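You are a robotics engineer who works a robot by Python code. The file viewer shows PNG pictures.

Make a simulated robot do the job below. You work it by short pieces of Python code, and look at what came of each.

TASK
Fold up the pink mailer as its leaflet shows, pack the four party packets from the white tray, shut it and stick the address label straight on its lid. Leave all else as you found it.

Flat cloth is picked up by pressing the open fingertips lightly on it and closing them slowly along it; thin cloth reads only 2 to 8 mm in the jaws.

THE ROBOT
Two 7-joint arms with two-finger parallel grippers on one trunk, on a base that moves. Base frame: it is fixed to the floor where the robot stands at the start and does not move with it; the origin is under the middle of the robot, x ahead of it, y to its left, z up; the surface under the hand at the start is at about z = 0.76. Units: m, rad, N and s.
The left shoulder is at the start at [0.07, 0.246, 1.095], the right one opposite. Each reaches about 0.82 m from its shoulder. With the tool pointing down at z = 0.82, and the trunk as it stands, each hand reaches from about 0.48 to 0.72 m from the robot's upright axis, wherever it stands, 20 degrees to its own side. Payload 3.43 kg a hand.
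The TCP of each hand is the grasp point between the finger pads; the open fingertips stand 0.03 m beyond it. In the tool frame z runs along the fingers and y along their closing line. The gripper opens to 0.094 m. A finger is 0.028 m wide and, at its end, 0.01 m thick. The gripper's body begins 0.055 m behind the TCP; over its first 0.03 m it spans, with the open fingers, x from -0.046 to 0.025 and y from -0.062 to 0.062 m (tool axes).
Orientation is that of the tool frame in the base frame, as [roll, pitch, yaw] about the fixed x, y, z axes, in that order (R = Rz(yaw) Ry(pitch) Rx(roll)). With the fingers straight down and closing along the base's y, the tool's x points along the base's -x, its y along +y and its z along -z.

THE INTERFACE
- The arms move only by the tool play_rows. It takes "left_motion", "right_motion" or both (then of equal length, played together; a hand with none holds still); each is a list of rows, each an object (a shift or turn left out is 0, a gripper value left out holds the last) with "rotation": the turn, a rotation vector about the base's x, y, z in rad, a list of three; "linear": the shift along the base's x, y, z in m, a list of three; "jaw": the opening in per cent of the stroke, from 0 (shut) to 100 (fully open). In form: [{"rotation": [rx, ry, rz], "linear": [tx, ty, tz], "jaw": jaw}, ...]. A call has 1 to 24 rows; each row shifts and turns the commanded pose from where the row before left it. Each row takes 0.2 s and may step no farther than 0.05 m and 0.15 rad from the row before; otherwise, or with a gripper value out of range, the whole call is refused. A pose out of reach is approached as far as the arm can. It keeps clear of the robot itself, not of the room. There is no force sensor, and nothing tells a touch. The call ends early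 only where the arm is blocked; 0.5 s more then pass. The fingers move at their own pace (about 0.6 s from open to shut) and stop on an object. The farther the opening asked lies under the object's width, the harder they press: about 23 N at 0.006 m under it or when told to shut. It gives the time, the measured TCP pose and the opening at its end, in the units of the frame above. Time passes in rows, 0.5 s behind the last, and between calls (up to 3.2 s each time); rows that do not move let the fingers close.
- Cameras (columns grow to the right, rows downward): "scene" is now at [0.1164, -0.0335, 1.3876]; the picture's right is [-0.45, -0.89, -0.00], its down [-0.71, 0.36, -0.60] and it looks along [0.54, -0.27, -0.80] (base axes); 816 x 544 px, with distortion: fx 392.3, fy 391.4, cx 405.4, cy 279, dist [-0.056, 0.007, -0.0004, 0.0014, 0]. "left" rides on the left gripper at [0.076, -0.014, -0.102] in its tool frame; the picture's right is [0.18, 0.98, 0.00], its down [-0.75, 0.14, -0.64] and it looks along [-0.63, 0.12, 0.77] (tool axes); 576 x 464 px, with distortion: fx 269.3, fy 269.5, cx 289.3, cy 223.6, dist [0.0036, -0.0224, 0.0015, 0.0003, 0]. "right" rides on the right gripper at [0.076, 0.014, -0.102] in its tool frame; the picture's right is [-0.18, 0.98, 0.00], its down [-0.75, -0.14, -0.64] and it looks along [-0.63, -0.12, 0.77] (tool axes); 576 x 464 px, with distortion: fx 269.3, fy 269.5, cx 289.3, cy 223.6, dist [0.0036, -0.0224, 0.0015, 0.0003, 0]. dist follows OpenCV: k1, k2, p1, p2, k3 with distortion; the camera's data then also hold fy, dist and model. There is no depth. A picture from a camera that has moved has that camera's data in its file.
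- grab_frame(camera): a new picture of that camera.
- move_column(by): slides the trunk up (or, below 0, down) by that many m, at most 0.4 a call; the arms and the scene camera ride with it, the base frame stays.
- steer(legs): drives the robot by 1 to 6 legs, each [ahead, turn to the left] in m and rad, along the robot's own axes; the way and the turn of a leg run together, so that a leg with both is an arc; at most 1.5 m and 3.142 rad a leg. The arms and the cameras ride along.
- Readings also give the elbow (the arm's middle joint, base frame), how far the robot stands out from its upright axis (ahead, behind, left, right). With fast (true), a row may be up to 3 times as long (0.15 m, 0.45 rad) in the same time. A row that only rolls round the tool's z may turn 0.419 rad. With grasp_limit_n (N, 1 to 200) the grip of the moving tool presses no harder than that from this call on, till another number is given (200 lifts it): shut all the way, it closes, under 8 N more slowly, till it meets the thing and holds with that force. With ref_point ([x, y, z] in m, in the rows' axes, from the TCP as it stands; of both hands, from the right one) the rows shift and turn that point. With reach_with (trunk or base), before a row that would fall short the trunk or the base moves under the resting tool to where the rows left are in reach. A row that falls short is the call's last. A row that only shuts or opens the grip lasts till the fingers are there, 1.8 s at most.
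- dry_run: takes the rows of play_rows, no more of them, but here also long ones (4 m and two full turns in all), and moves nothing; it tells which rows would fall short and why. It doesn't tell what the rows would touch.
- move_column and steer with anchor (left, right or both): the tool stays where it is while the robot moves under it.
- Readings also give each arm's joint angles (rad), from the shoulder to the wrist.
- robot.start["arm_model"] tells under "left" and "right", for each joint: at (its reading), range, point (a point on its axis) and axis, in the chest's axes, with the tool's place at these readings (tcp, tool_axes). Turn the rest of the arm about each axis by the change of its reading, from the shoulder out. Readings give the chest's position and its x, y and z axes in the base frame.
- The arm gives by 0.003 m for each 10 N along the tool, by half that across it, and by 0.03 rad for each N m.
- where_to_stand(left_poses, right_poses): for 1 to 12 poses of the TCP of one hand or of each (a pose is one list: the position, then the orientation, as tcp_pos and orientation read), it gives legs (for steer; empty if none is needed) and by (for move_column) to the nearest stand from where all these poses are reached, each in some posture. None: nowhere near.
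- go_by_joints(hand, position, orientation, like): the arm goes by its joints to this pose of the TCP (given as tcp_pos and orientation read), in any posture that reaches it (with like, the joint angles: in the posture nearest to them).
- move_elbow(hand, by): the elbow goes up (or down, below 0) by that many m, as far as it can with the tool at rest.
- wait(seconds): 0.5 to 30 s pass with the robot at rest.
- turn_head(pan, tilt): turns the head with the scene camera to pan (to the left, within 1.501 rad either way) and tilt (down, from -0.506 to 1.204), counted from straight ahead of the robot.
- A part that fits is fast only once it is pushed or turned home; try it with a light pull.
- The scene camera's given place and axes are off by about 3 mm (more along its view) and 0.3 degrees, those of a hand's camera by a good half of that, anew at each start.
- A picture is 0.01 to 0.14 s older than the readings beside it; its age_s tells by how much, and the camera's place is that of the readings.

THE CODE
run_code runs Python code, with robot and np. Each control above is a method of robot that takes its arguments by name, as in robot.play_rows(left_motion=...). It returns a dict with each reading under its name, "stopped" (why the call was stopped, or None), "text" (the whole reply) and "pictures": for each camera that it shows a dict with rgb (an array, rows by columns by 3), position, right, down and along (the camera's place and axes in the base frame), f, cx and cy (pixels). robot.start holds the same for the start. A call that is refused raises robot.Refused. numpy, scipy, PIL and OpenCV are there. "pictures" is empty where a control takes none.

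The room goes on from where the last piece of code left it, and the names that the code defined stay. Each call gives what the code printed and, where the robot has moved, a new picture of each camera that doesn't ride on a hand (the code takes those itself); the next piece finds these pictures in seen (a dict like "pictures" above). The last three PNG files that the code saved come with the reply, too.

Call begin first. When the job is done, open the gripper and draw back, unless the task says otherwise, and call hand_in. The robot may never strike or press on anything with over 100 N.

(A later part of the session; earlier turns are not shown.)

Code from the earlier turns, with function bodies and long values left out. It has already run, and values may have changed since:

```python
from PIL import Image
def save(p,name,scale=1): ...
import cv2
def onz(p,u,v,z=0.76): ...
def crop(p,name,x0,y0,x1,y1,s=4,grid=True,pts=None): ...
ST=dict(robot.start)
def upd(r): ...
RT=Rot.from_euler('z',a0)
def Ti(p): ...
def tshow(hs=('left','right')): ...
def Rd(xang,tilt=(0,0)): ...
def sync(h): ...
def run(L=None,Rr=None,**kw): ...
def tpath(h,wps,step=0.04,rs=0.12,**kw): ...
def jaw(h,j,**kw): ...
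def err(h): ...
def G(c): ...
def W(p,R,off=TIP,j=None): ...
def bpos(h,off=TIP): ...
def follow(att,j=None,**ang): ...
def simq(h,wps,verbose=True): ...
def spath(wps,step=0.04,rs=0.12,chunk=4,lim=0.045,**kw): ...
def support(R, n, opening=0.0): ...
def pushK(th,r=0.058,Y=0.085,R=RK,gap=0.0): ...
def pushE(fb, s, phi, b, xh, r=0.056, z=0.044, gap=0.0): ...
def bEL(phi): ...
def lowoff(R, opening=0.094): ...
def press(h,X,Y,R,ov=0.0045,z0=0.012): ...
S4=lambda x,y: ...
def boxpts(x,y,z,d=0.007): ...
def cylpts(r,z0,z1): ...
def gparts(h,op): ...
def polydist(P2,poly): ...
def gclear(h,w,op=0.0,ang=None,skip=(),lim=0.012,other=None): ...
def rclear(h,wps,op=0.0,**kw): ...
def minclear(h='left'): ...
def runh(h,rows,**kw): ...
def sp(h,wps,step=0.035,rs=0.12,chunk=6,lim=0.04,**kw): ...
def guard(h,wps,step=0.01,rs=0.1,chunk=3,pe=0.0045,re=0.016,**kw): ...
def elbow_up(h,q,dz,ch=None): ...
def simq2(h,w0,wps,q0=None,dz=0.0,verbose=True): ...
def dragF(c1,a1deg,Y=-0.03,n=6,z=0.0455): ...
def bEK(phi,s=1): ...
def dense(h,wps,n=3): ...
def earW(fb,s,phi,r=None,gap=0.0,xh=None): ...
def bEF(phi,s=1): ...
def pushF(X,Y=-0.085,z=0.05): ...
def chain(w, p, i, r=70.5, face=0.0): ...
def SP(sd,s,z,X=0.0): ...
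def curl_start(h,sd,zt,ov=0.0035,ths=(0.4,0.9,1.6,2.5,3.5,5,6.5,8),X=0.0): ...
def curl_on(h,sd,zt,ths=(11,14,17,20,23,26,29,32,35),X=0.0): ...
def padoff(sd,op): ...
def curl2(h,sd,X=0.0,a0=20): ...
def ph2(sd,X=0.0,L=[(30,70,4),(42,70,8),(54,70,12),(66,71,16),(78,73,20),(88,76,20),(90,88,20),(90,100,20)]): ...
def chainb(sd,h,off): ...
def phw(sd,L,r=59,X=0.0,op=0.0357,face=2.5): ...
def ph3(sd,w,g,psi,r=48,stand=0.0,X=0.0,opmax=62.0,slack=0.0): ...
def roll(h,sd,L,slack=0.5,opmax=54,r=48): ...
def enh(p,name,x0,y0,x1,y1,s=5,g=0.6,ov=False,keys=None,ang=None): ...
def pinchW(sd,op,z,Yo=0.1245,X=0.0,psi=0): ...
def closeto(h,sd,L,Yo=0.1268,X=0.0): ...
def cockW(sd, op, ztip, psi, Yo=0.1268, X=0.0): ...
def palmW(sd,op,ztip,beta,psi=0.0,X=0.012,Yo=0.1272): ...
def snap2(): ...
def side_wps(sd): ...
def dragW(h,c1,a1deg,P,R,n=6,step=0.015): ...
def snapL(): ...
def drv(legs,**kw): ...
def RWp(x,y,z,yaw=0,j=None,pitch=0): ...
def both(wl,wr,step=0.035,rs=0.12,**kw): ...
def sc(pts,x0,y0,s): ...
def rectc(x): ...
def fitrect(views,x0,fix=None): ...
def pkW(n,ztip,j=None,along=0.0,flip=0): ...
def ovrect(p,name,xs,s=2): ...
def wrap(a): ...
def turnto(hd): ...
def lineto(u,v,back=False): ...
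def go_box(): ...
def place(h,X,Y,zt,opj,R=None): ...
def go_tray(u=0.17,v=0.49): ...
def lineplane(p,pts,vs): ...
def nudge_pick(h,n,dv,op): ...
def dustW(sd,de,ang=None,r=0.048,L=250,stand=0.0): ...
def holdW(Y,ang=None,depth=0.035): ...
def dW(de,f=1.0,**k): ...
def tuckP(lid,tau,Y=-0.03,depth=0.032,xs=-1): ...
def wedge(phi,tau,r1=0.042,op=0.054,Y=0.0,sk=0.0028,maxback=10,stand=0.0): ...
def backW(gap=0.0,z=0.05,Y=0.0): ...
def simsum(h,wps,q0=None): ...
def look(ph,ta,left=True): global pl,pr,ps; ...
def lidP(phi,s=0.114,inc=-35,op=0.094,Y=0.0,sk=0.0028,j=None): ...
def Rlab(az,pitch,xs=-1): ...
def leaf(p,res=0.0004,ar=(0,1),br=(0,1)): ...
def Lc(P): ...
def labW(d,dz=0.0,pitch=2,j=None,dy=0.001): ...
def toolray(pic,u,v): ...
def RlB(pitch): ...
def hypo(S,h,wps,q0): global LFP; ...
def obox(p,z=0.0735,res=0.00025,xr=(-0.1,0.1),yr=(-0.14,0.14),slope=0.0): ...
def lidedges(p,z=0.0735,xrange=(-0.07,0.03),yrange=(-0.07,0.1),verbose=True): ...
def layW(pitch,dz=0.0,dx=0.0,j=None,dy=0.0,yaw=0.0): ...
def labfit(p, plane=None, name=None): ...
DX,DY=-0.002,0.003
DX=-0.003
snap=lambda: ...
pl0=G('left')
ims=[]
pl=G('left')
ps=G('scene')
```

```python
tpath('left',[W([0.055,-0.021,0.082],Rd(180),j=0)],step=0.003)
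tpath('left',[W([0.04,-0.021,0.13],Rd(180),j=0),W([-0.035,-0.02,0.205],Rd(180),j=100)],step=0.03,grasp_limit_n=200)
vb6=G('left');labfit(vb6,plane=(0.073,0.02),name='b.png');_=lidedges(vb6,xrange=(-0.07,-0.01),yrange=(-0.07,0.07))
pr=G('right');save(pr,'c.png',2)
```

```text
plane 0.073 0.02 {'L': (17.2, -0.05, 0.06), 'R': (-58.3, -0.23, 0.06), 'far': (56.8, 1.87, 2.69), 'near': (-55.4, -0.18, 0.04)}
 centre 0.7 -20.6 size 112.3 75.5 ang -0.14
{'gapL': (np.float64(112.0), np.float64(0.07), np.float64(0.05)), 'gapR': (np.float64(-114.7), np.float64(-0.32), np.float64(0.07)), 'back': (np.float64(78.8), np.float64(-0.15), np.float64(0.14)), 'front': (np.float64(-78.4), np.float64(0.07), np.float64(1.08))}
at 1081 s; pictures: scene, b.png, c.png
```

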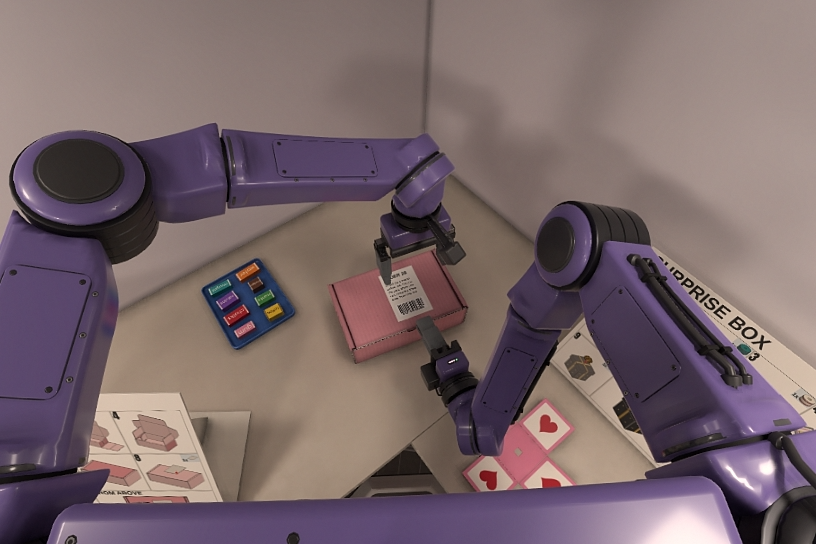

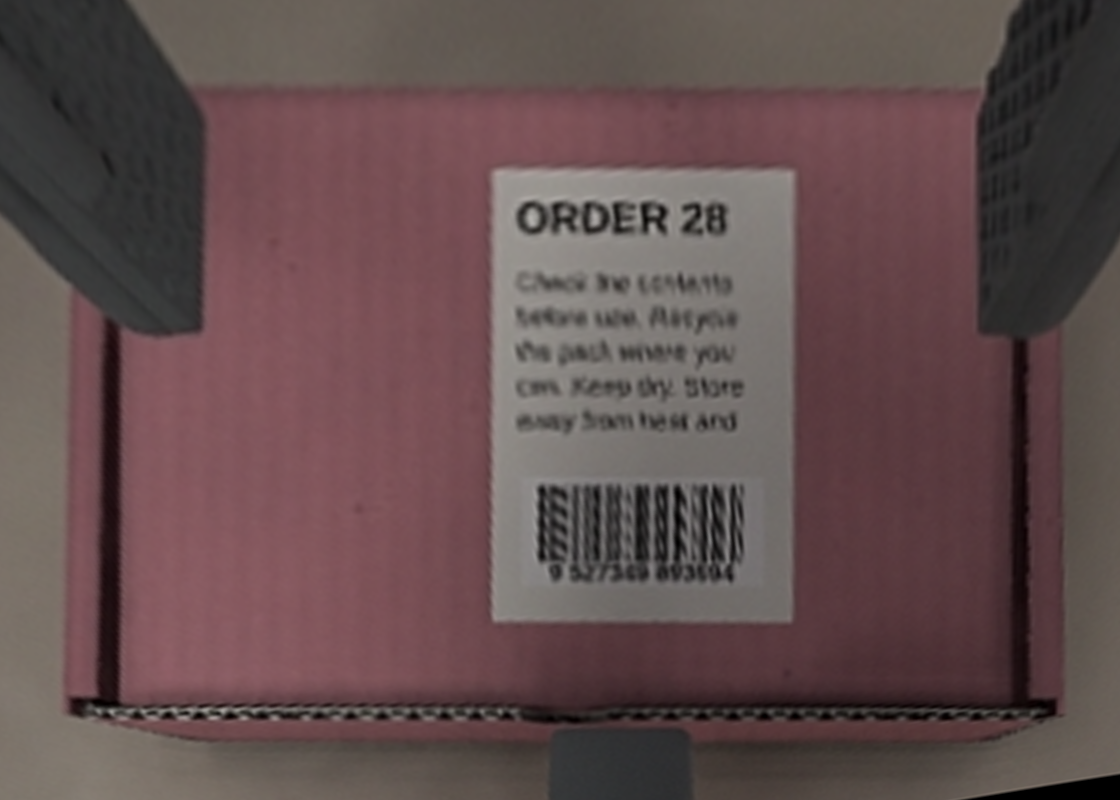

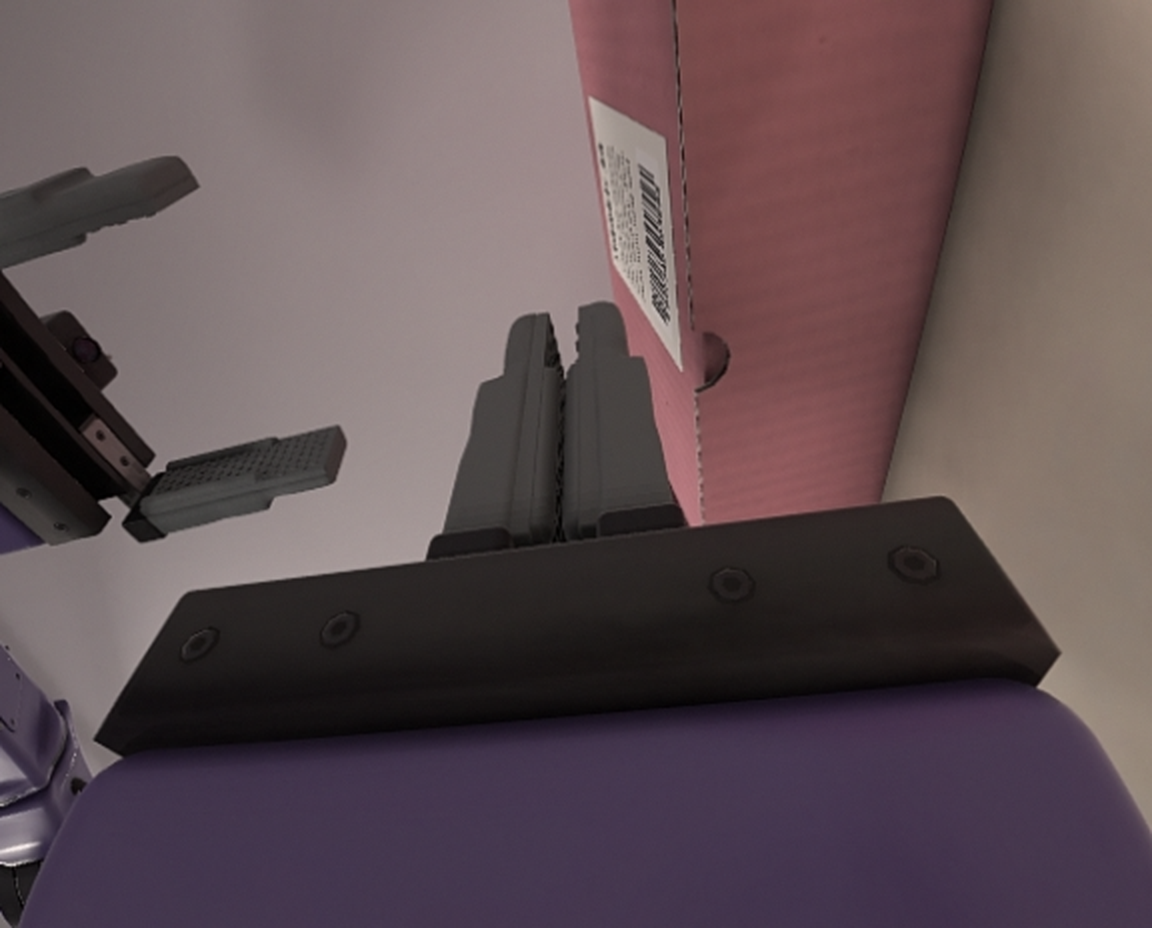

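```python
tpath('right',[layW(8,0.02,DX-0.085,dy=DY,j=5.5)],step=0.02)
def lpress(X,Y,give=0.0026,maxd=0.007,pic=None):
    zc=0.0725+0.025*X
    tpath('left',[W([X,Y,zc+0.012],Rd(180),j=0)],step=0.025);tpath('left',[W([X,Y,zc+0.003],Rd(180),j=0)],step=0.004)
    e0=err('left')[0][2];log=[]
    for d in np.arange(0.001,maxd+1e-6,0.0012):
        tpath('left',[W([X,Y,zc-d],Rd(180),j=0)],step=0.002);e=err('left')[0][2]-e0;log.append((round(d*1000,1),round(float(e)*1000,1),round(float(bpos('left')[2])*1000,1)))
        if e>give: break
    run([{'linear':[0,0,0]}]*3,None)
    if pic is not None: pic.append(cv2.resize(G('right')['rgb'][0:240,270:400],None,fx=3.5,fy=3.5,interpolation=cv2.INTER_CUBIC))
    print((X,Y),'e0',e0,log)
    tpath('left',[W([X,Y,zc+0.004],Rd(180),j=0)],step=0.003);tpath('left',[W([X,Y,zc+0.014],Rd(180),j=0)],step=0.01)
jaw('left',0,grasp_limit_n=25)
tpath('left',[W([0.0,-0.021,0.12],Rd(180),j=0)])
ims=[cv2.resize(G('right')['rgb'][0:240,270:400],None,fx=3.5,fy=3.5,interpolation=cv2.INTER_CUBIC)]
lpress(0.001,-0.021,pic=ims)
ims.append(cv2.resize(G('right')['rgb'][0:240,270:400],None,fx=3.5,fy=3.5,interpolation=cv2.INTER_CUBIC))
Image.fromarray(np.hstack(ims)).save('c.png')
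```

```text
(0.001, -0.021) e0 0.0021 [(np.float64(1.0), -2.0, 71.6), (np.float64(2.2), -1.0, 71.4), (np.float64(3.4), 0.1, 71.3), (np.float64(4.6), 1.1, 71.1), (np.float64(5.8), 2.3, 71.1), (np.float64(7.0), 3.5, 71.1)]
at 1091 s; pictures: scene, c.png
```

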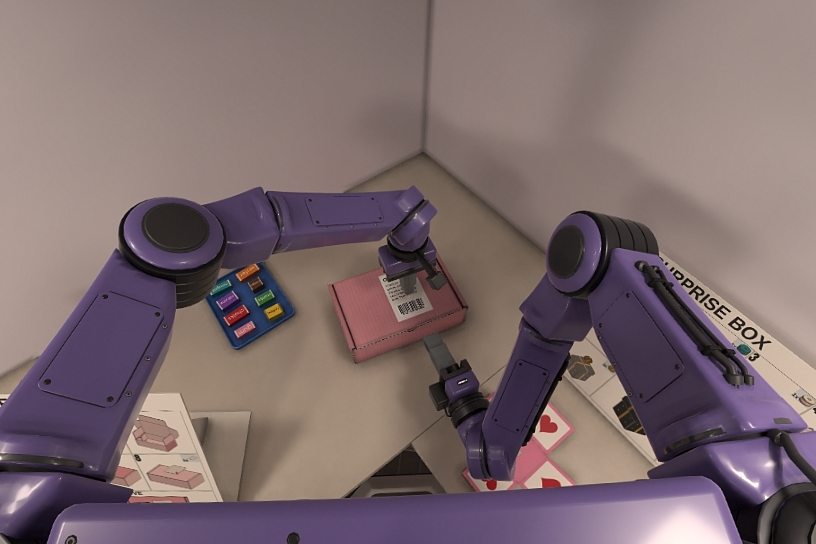

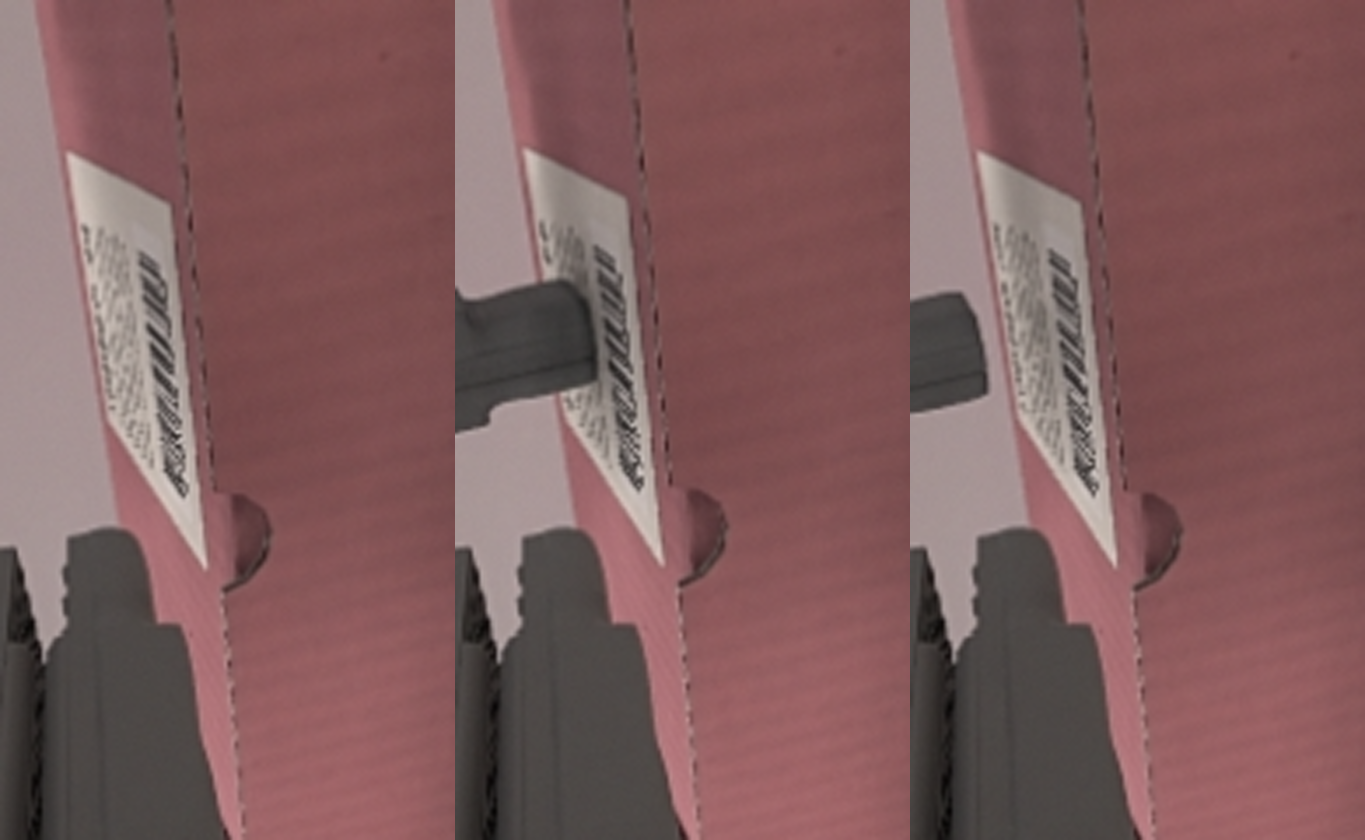

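```python
def lpress2(X,Y,ov=0.0032):
    zc=0.0714+0.035*X
    tpath('left',[W([X,Y,zc+0.014],Rd(180),j=0)],step=0.025);tpath('left',[W([X,Y,zc+0.003],Rd(180),j=0)],step=0.004)
    tpath('left',[W([X,Y,zc-ov],Rd(180),j=0)],step=0.002);run([{'linear':[0,0,0]}]*2,None);print((X,Y),err('left')[0],bpos('left').round(4))
    tpath('left',[W([X,Y,zc+0.003],Rd(180),j=0),W([X,Y,zc+0.014],Rd(180),j=0)],step=0.004)
for X,Y in ((-0.037,0.003),(-0.037,-0.044),(0.039,-0.044),(0.039,0.003)): lpress2(X,Y)
tpath('left',[W([0.03,0.0,0.13],Rd(180),j=0),W([-0.035,-0.02,0.205],Rd(180),j=100)],step=0.03,grasp_limit_n=200)
vb7=G('left');labfit(vb7,plane=(0.073,0.02),name='b.png');_=lidedges(vb7,xrange=(-0.07,-0.01),yrange=(-0.07,0.07))
pr=G('right');save(pr,'c.png',2)
```

```text
(-0.037, 0.003) [-0.0008 -0.0011  0.0039] [-0.0375  0.0019  0.0708]
(-0.037, -0.044) [-0.0003 -0.0005  0.0043] [-0.0373 -0.0445  0.0712]
(0.039, -0.044) [-0.002  -0.0017  0.0033] [ 0.0374 -0.0461  0.0729]
(0.039, 0.003) [-0.0003 -0.0026  0.003 ] [0.0393 0.0004 0.0726]
plane 0.073 0.02 {'L': (17.1, -0.12, 0.05), 'R': (-58.6, -0.2, 0.06), 'far': (57.1, -0.03, 0.1), 'near': (-56.4, -0.1, 0.04)}
 centre 0.3 -20.8 size 113.5 75.7 ang -0.16
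{'gapL': (np.float64(112.2), np.float64(0.15), np.float64(0.04)), 'gapR': (np.float64(-115.1), np.float64(-0.23), np.float64(0.07)), 'back': (np.float64(78.2), np.float64(-0.18), np.float64(0.16)), 'front': (np.float64(-79.2), np.float64(0.05), np.float64(0.18))}
at 1113 s; pictures: scene, b.png, c.png
```

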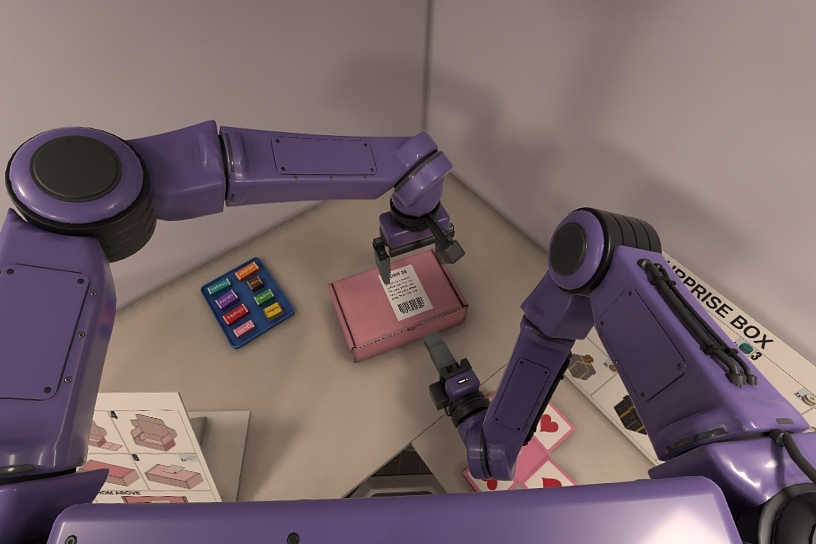

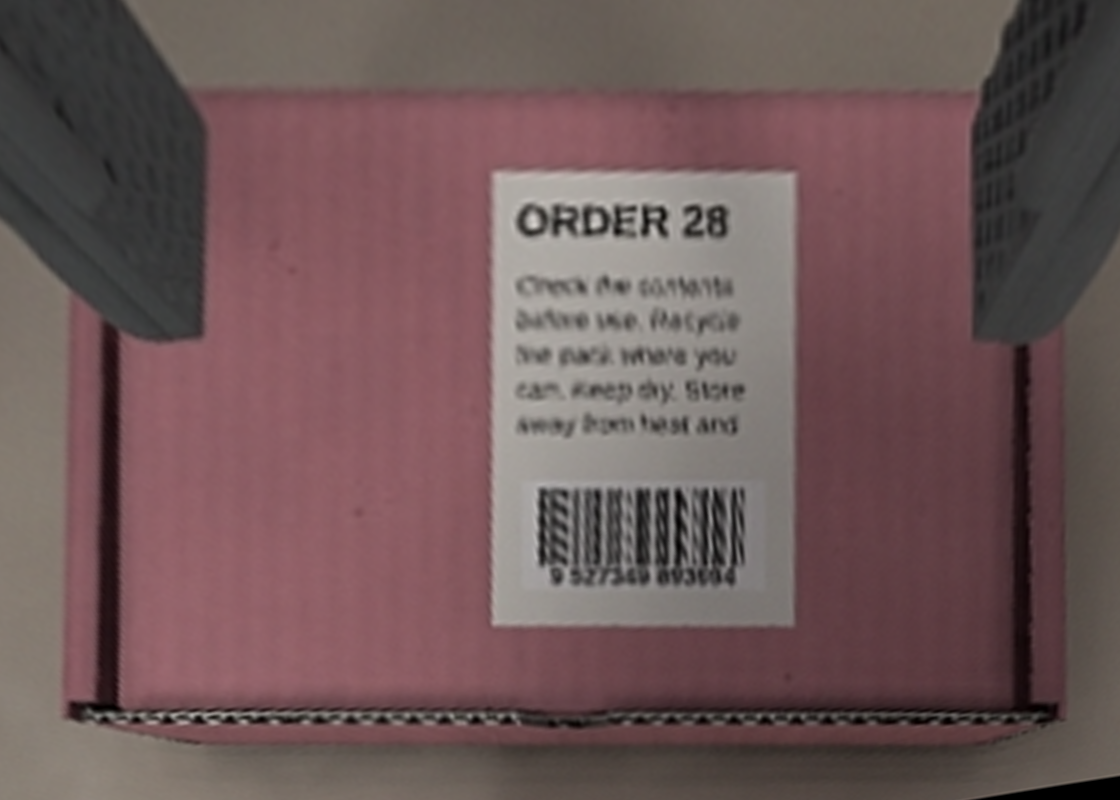

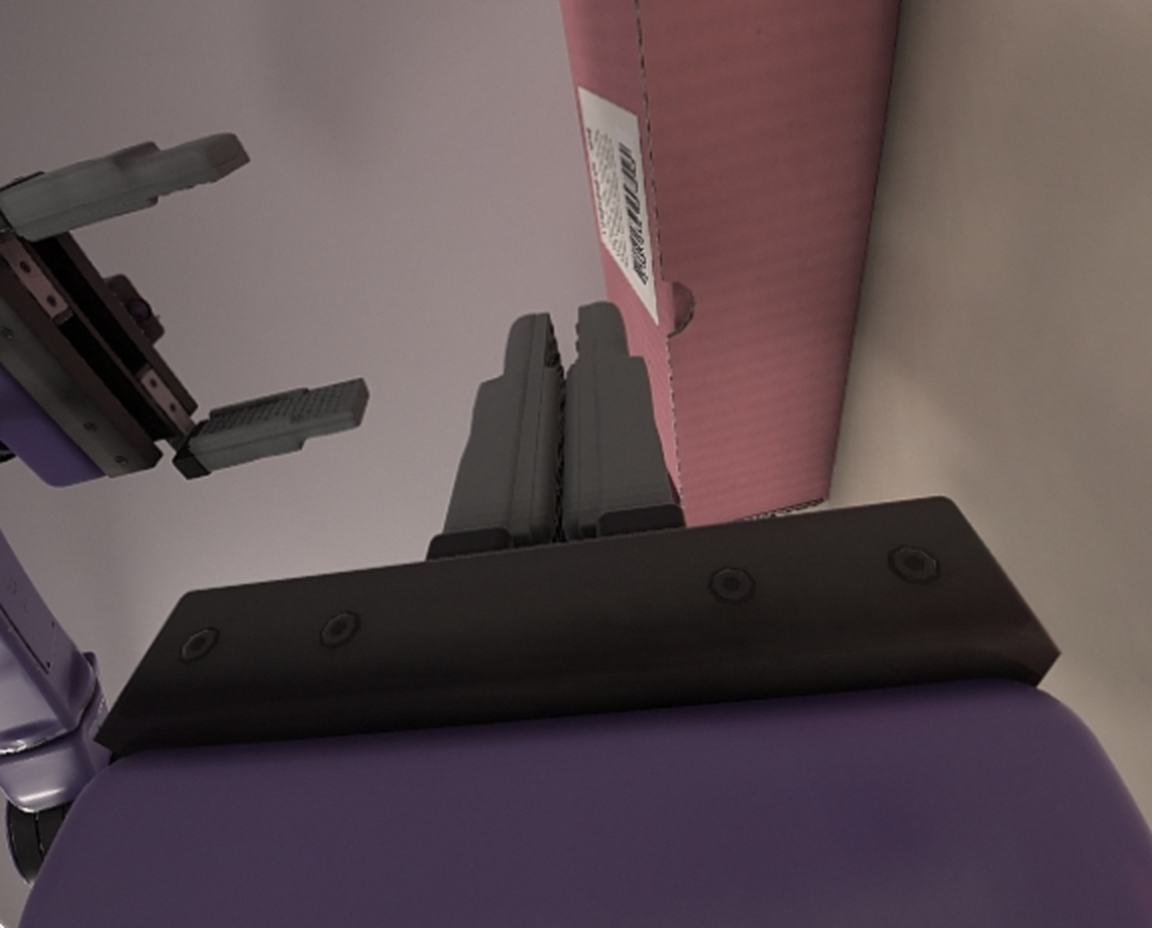

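```python
jaw('left',0,grasp_limit_n=25)
X,Y=0.001,-0.021
tpath('left',[W([X,Y,0.11],Rd(180),j=0),W([X,Y,0.082],Rd(180),j=0)],step=0.025);tpath('left',[W([X,Y,0.074],Rd(180),j=0),W([X,Y,0.0702],Rd(180),j=0)],step=0.002);print(err('left')[0],bpos('left').round(4))
t0=G('left')
tpath('left',[W([X,Y+0.006,0.0702],Rd(180),j=0)],step=0.0015);print(err('left')[0],bpos('left').round(4))
t1=G('left')
tpath('left',[W([X,Y+0.006,0.076],Rd(180),j=0)],step=0.002)
tpath('left',[W([X,Y+0.006,0.12],Rd(180),j=0),W([-0.035,-0.02,0.205],Rd(180),j=100)],step=0.03,grasp_limit_n=200)
vb8=G('left');labfit(vb8,plane=(0.073,0.02),name='b.png');_=lidedges(vb8,xrange=(-0.07,-0.01),yrange=(-0.07,0.07))
Image.fromarray(np.vstack([cv2.resize(t['rgb'][0:280],None,fx=2,fy=2,interpolation=cv2.INTER_CUBIC) for t in (t0,t1)])).save('c.png')
```

```text
[ 0.0018 -0.0027  0.0022] [ 0.0032 -0.0232  0.0724]
[ 0.0007 -0.0024  0.0008] [ 0.0022 -0.0172  0.071 ]
plane 0.073 0.02 {'L': (17.2, -1.56, 1.68), 'R': (-58.1, -0.21, 0.07), 'far': (57.2, 2.05, 2.8), 'near': (-55.5, -0.07, 0.03)}
 centre 0.8 -20.5 size 112.8 75.4 ang -0.88
{'gapL': (np.float64(112.9), np.float64(0.13), np.float64(0.05)), 'gapR': (np.float64(-114.7), np.float64(-0.25), np.float64(0.08)), 'back': (np.float64(79.4), np.float64(-0.12), np.float64(0.15)), 'front': (np.float64(-78.4), np.float64(0.12), np.float64(0.39))}
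at 1121 s; pictures: scene, b.png, c.png
```

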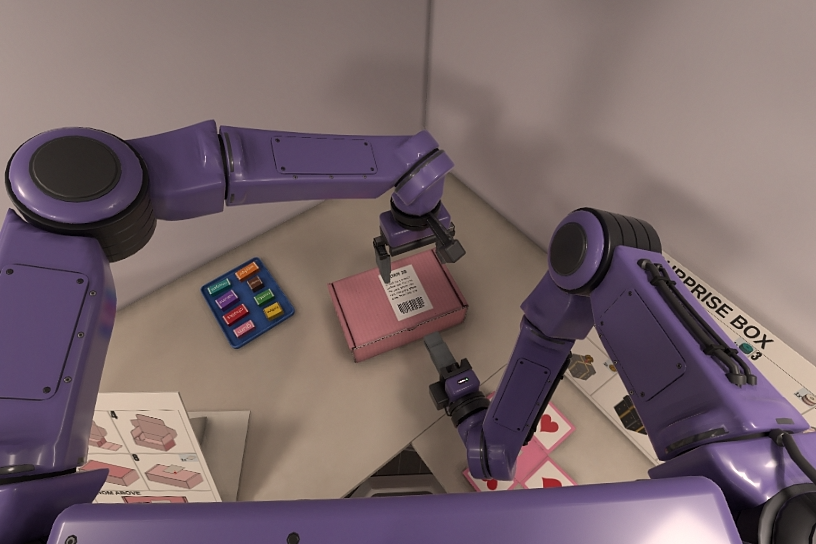

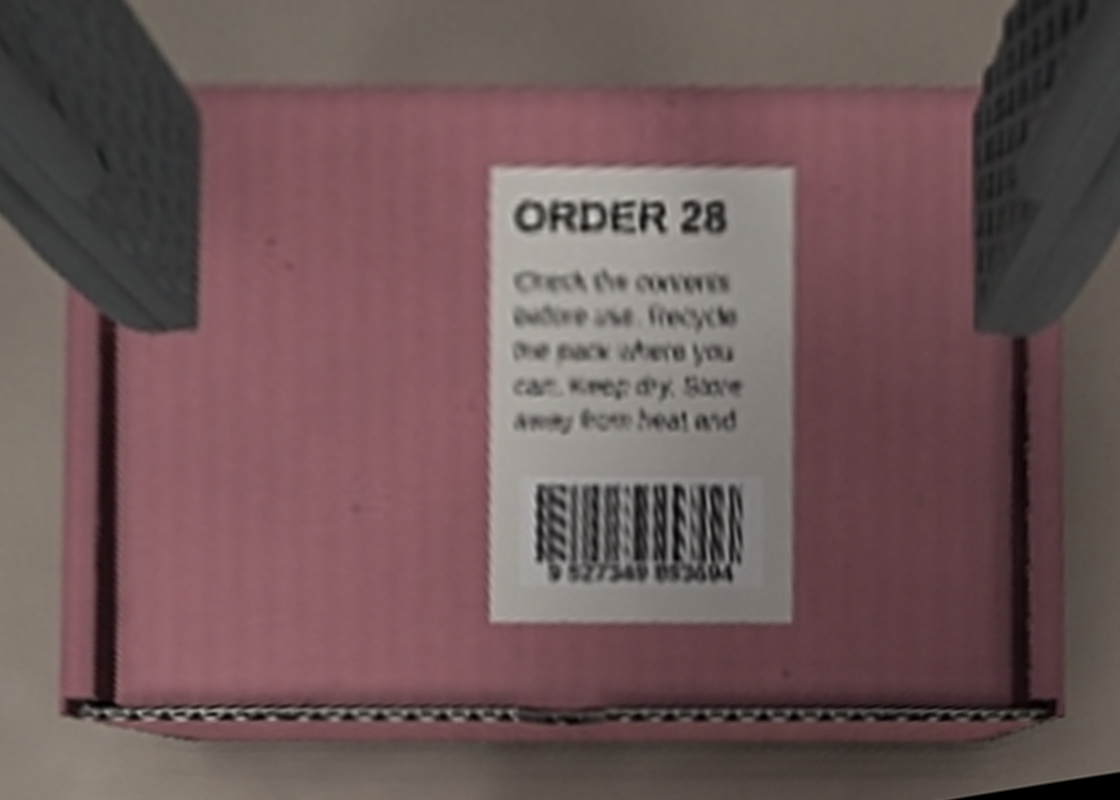

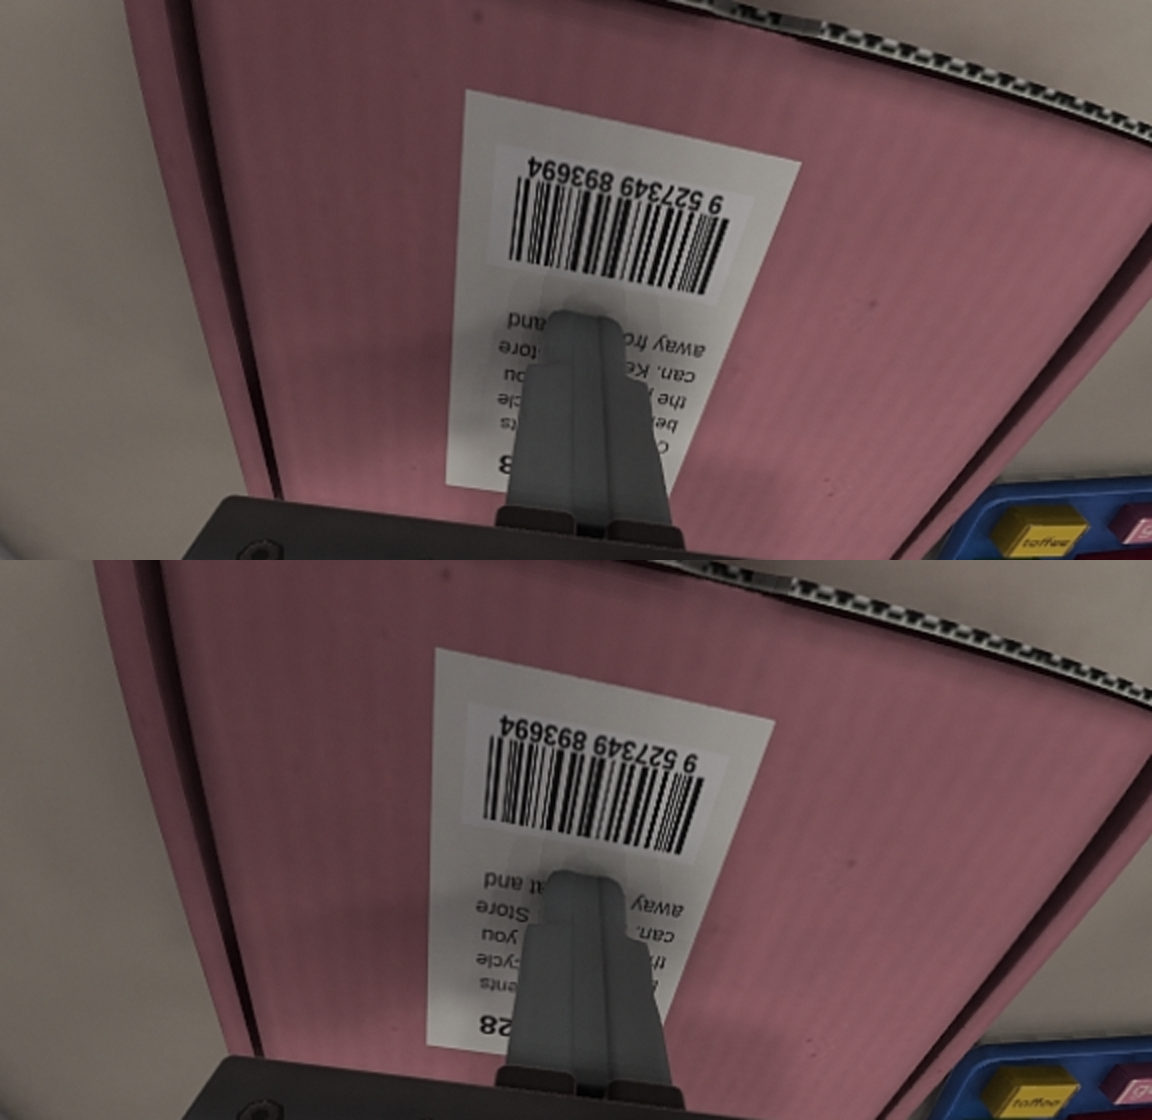

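```python
jaw('left',0,grasp_limit_n=25)
tpath('left',[W([X,Y,0.11],Rd(180),j=0),W([X,Y,0.082],Rd(180),j=0)],step=0.025);tpath('left',[W([X,Y,0.074],Rd(180),j=0),W([X,Y,0.0684],Rd(180),j=0)],step=0.002);print(err('left')[0],bpos('left').round(4))
t0=G('left')
tpath('left',[W([X,Y+0.006,0.0684],Rd(180),j=0)],step=0.0015);print(err('left')[0],bpos('left').round(4))
t1=G('left')
tpath('left',[W([X,Y+0.006,0.076],Rd(180),j=0)],step=0.002)
tpath('left',[W([X,Y+0.006,0.12],Rd(180),j=0),W([-0.035,-0.02,0.205],Rd(180),j=100)],step=0.03,grasp_limit_n=200)
vb9=G('left');labfit(vb9,plane=(0.073,0.02),name='b.png');_=lidedges(vb9,xrange=(-0.07,-0.01),yrange=(-0.07,0.07))
Image.fromarray(np.vstack([cv2.resize(t['rgb'][0:280],None,fx=2,fy=2,interpolation=cv2.INTER_CUBIC) for t in (t0,t1)])).save('c.png')
```

```text
[ 0.0011 -0.0009  0.0031] [ 0.0023 -0.0216  0.0715]
[ 0.0006 -0.003   0.0046] [ 0.0023 -0.0178  0.073 ]
plane 0.073 0.02 {'L': (17.7, -1.49, 1.74), 'R': (-57.5, -0.17, 0.06), 'far': (57.0, -0.07, 0.12), 'near': (-56.4, -0.05, 0.05)}
 centre 0.3 -19.9 size 113.4 75.2 ang -0.83
{'gapL': (np.float64(113.2), np.float64(0.2), np.float64(0.04)), 'gapR': (np.float64(-113.9), np.float64(-0.21), np.float64(0.08)), 'back': (np.float64(78.1), np.float64(-0.11), np.float64(0.13)), 'front': (np.float64(-79.2), np.float64(0.03), np.float64(0.1))}
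at 1129 s; pictures: scene, b.png, c.png
```

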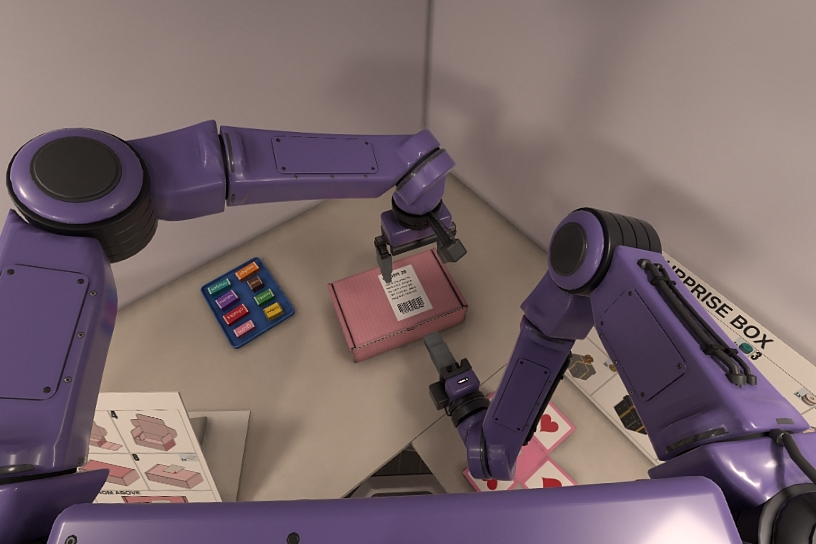

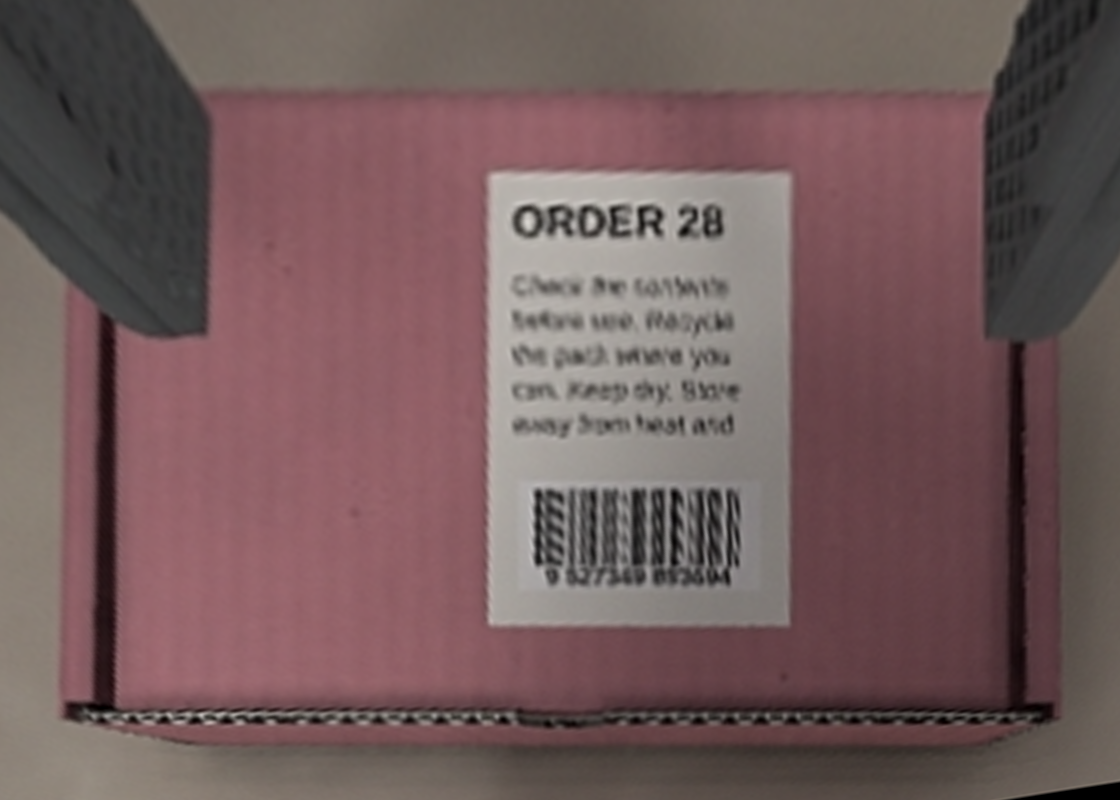

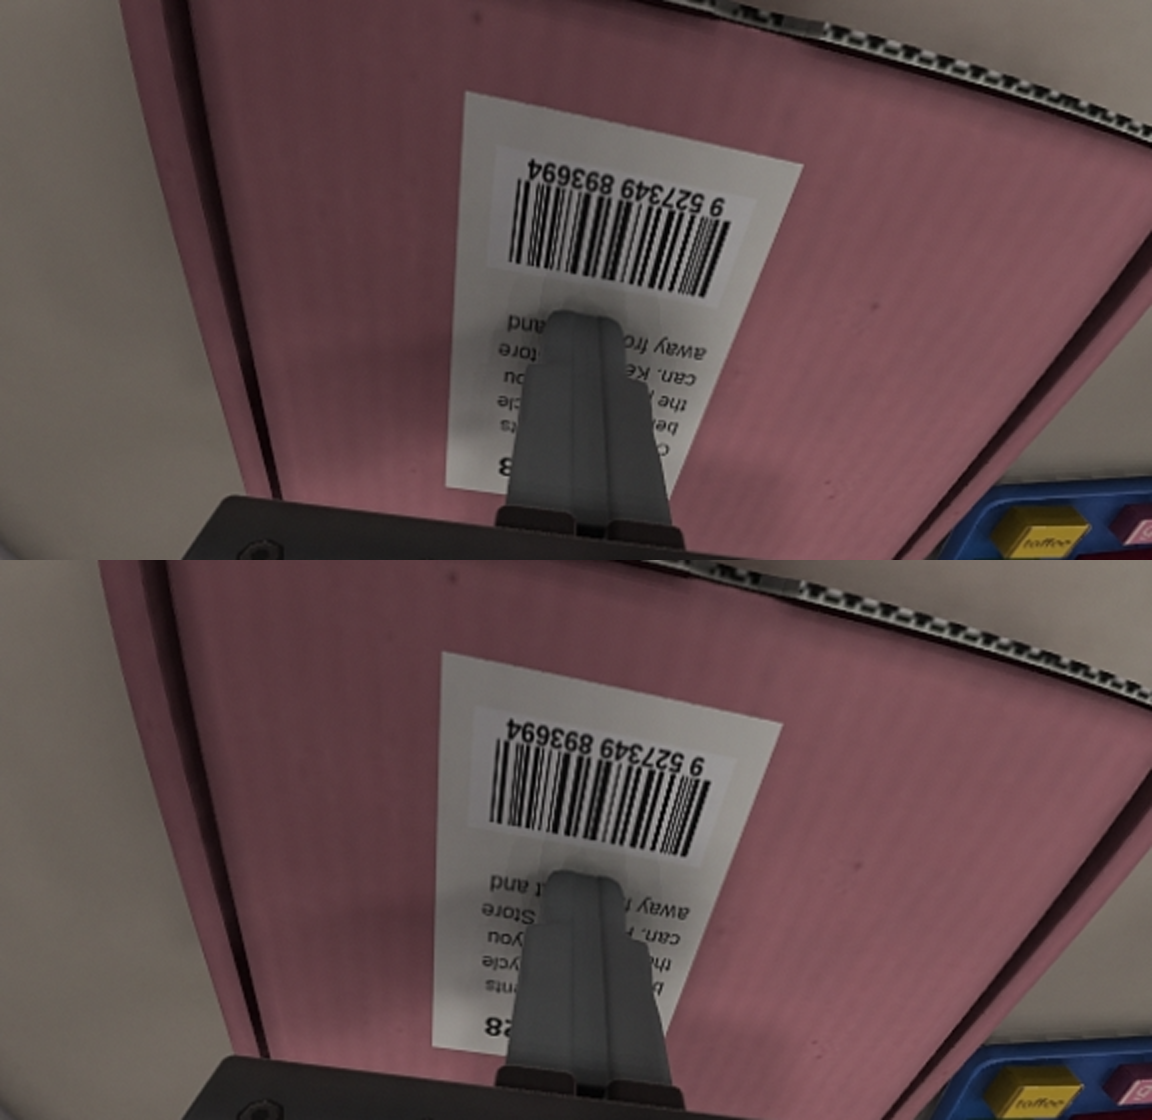

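```python
wl=[W([-0.02,0.12,0.22],Rd(180),j=100),RWp(0.36,0.05,0.98,j=100)]
wr=[W([-0.12,-0.03,0.155],Rlab(0,25),np.zeros(3),j=100),W([-0.10,-0.05,0.20],Rlab(0,50),np.zeros(3),j=100),W([-0.12,-0.10,0.225],Rlab(-5,80),np.zeros(3),j=100),RWp(0.40,-0.21,0.99,yaw=60,j=100),RWp(0.40,-0.21,0.98,yaw=0,j=100)]
print(simsum('left',wl),simsum('right',wr))
tpath('left',wl);tpath('right',wr,step=0.025,rs=0.1,grasp_limit_n=200);tshow()
drv([[-0.25,0]])
upd(robot.turn_head(pan=0.0,tilt=0.8));sync('left');sync('right')
f1=G('scene');save(f1,'a.png',2)
print(robot.start['pictures'].keys());s0=robot.start['pictures']['scene'];Image.fromarray(s0['rgb']).resize((1632,1088),Image.LANCZOS).save('b.png')
```

```text
{'e': np.float64(0.0), 'cl': 0.188, 'qmin': [1.92, 0.44, 1.04, 1.87, 1.31, 1.3, -2.0], 'qmax': [1.96, 0.55, 1.05, 2.11, 1.41, 1.4, -1.94]} {'e': np.float64(0.0002), 'cl': 0.153, 'qmin': [1.96, -0.38, -0.04, 2.12, -2.84, -1.71, 1.16], 'qmax': [2.62, -0.19, 0.34, 2.3, -2.52, 0.59, 2.46]}
left tcp [ 0.5151 -0.4782  0.9811] x [-0.82  0.57  0.  ] z [-0.  0. -1.] open 0.0937 q [1.9, 0.44, 1.04, 2.1, 1.3, 1.29, -1.94] elb [ 0.66 -0.21  1.32]
right tcp [ 0.4016 -0.7138  0.9804] x [-0.82  0.57 -0.  ] z [ 0.  0. -1.] open 0.0942 q [2.56, -0.28, 0.0, 2.17, -2.69, 0.5, 2.64] elb [ 0.29 -0.58  1.46]
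base (table frame) [ -0.023  -0.163 -34.92 ]
dict_keys(['scene', 'right', 'left'])
at 1142 s; pictures: scene, a.png, b.png
```

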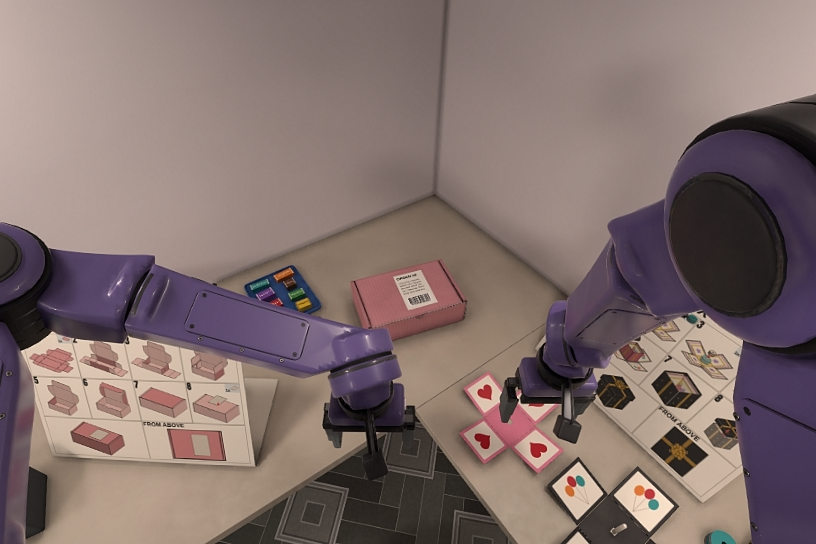

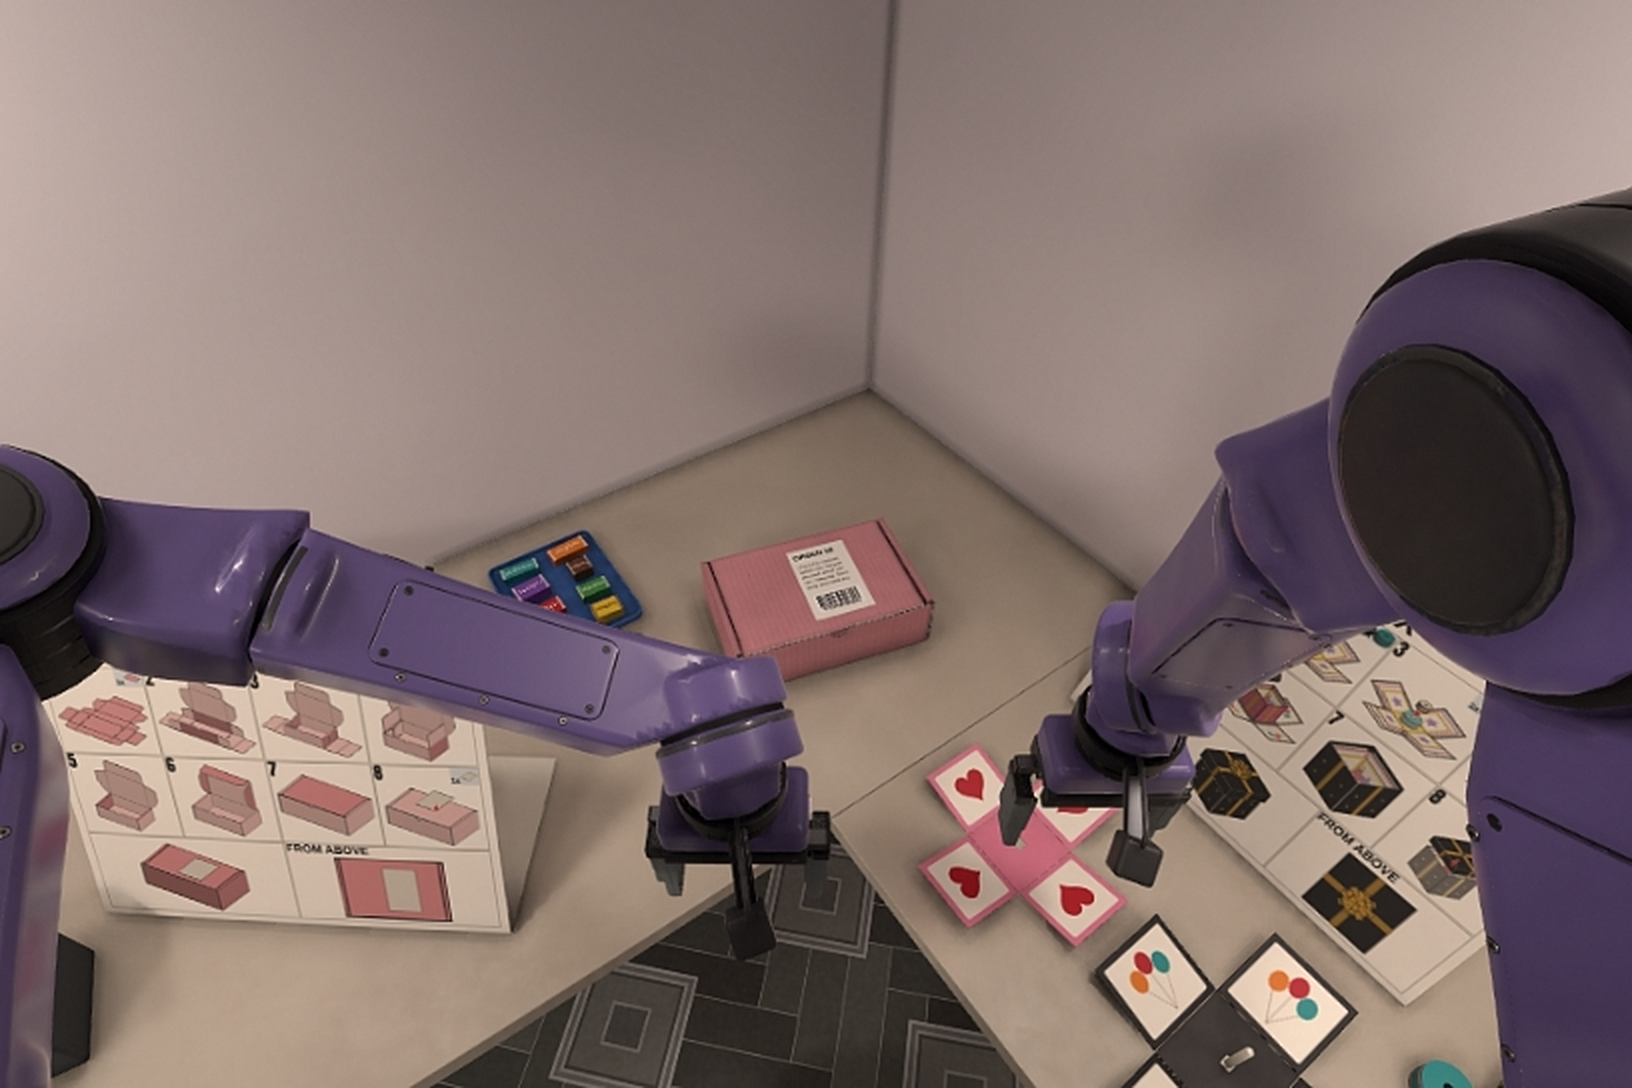

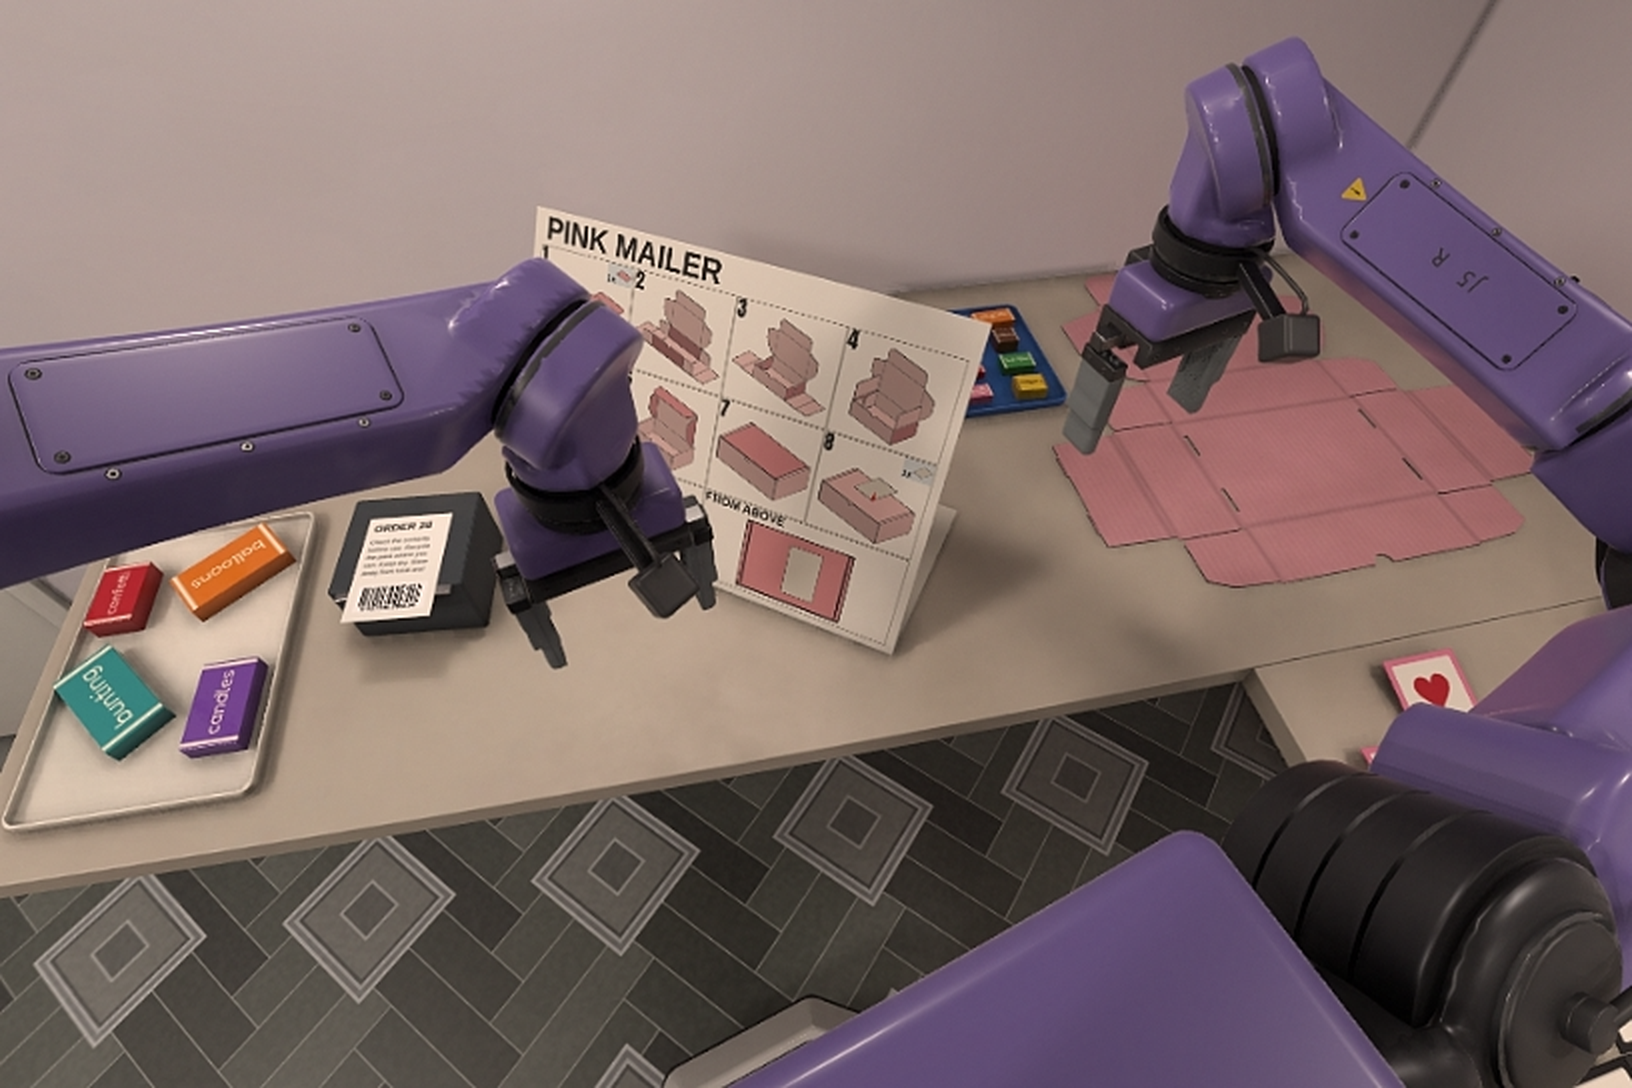

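```python
upd(robot.wait(seconds=20));f2=G('scene')
s0t=dict(s0);s0t['position']=Ti(np.array(s0['position']))
for k in('right','down','along'): s0t[k]=RT.inv().apply(np.array(s0[k]))
for k in('dist','fy'): s0t.setdefault(k,f2[k])
for nm,a,b,z in(('leaflet corner',(892,654),(512,932),0.761),('leaflet foot',(956,510),(557,758),0.763),('toffee',(1030,381),(606,604),0.778),('wafer',(992,314),(567,544),0.775),('heart',(1432,690),(971,783),0.77),('dispenser',(487,627),(90,1060),0.761)):
    A=onz(s0t,a[0]/2,a[1]/2,z);Bq=onz(f2,b[0]/2,b[1]/2,z);print(nm,A[:2].round(3),Bq[:2].round(3),round(np.linalg.norm(A-Bq)*1000),'mm')
Image.fromarray(np.hstack([cv2.resize(f['rgb'][245:350,335:480],None,fx=5,fy=5,interpolation=cv2.INTER_CUBIC) for f in(f1,f2)])).save('a.png')
```

```text
leaflet corner [ 0.461 -0.144] [ 0.456 -0.143] 5 mm
leaflet foot [ 0.615 -0.253] [ 0.61  -0.254] 5 mm
toffee [ 0.778 -0.394] [ 0.777 -0.394] 1 mm
wafer [ 0.915 -0.396] [ 0.914 -0.395] 1 mm
heart [ 0.322 -0.611] [ 0.321 -0.615] 4 mm
dispenser [0.563 0.225] [0.557 0.225] 6 mm
at 1162 s; pictures: scene, a.png
```

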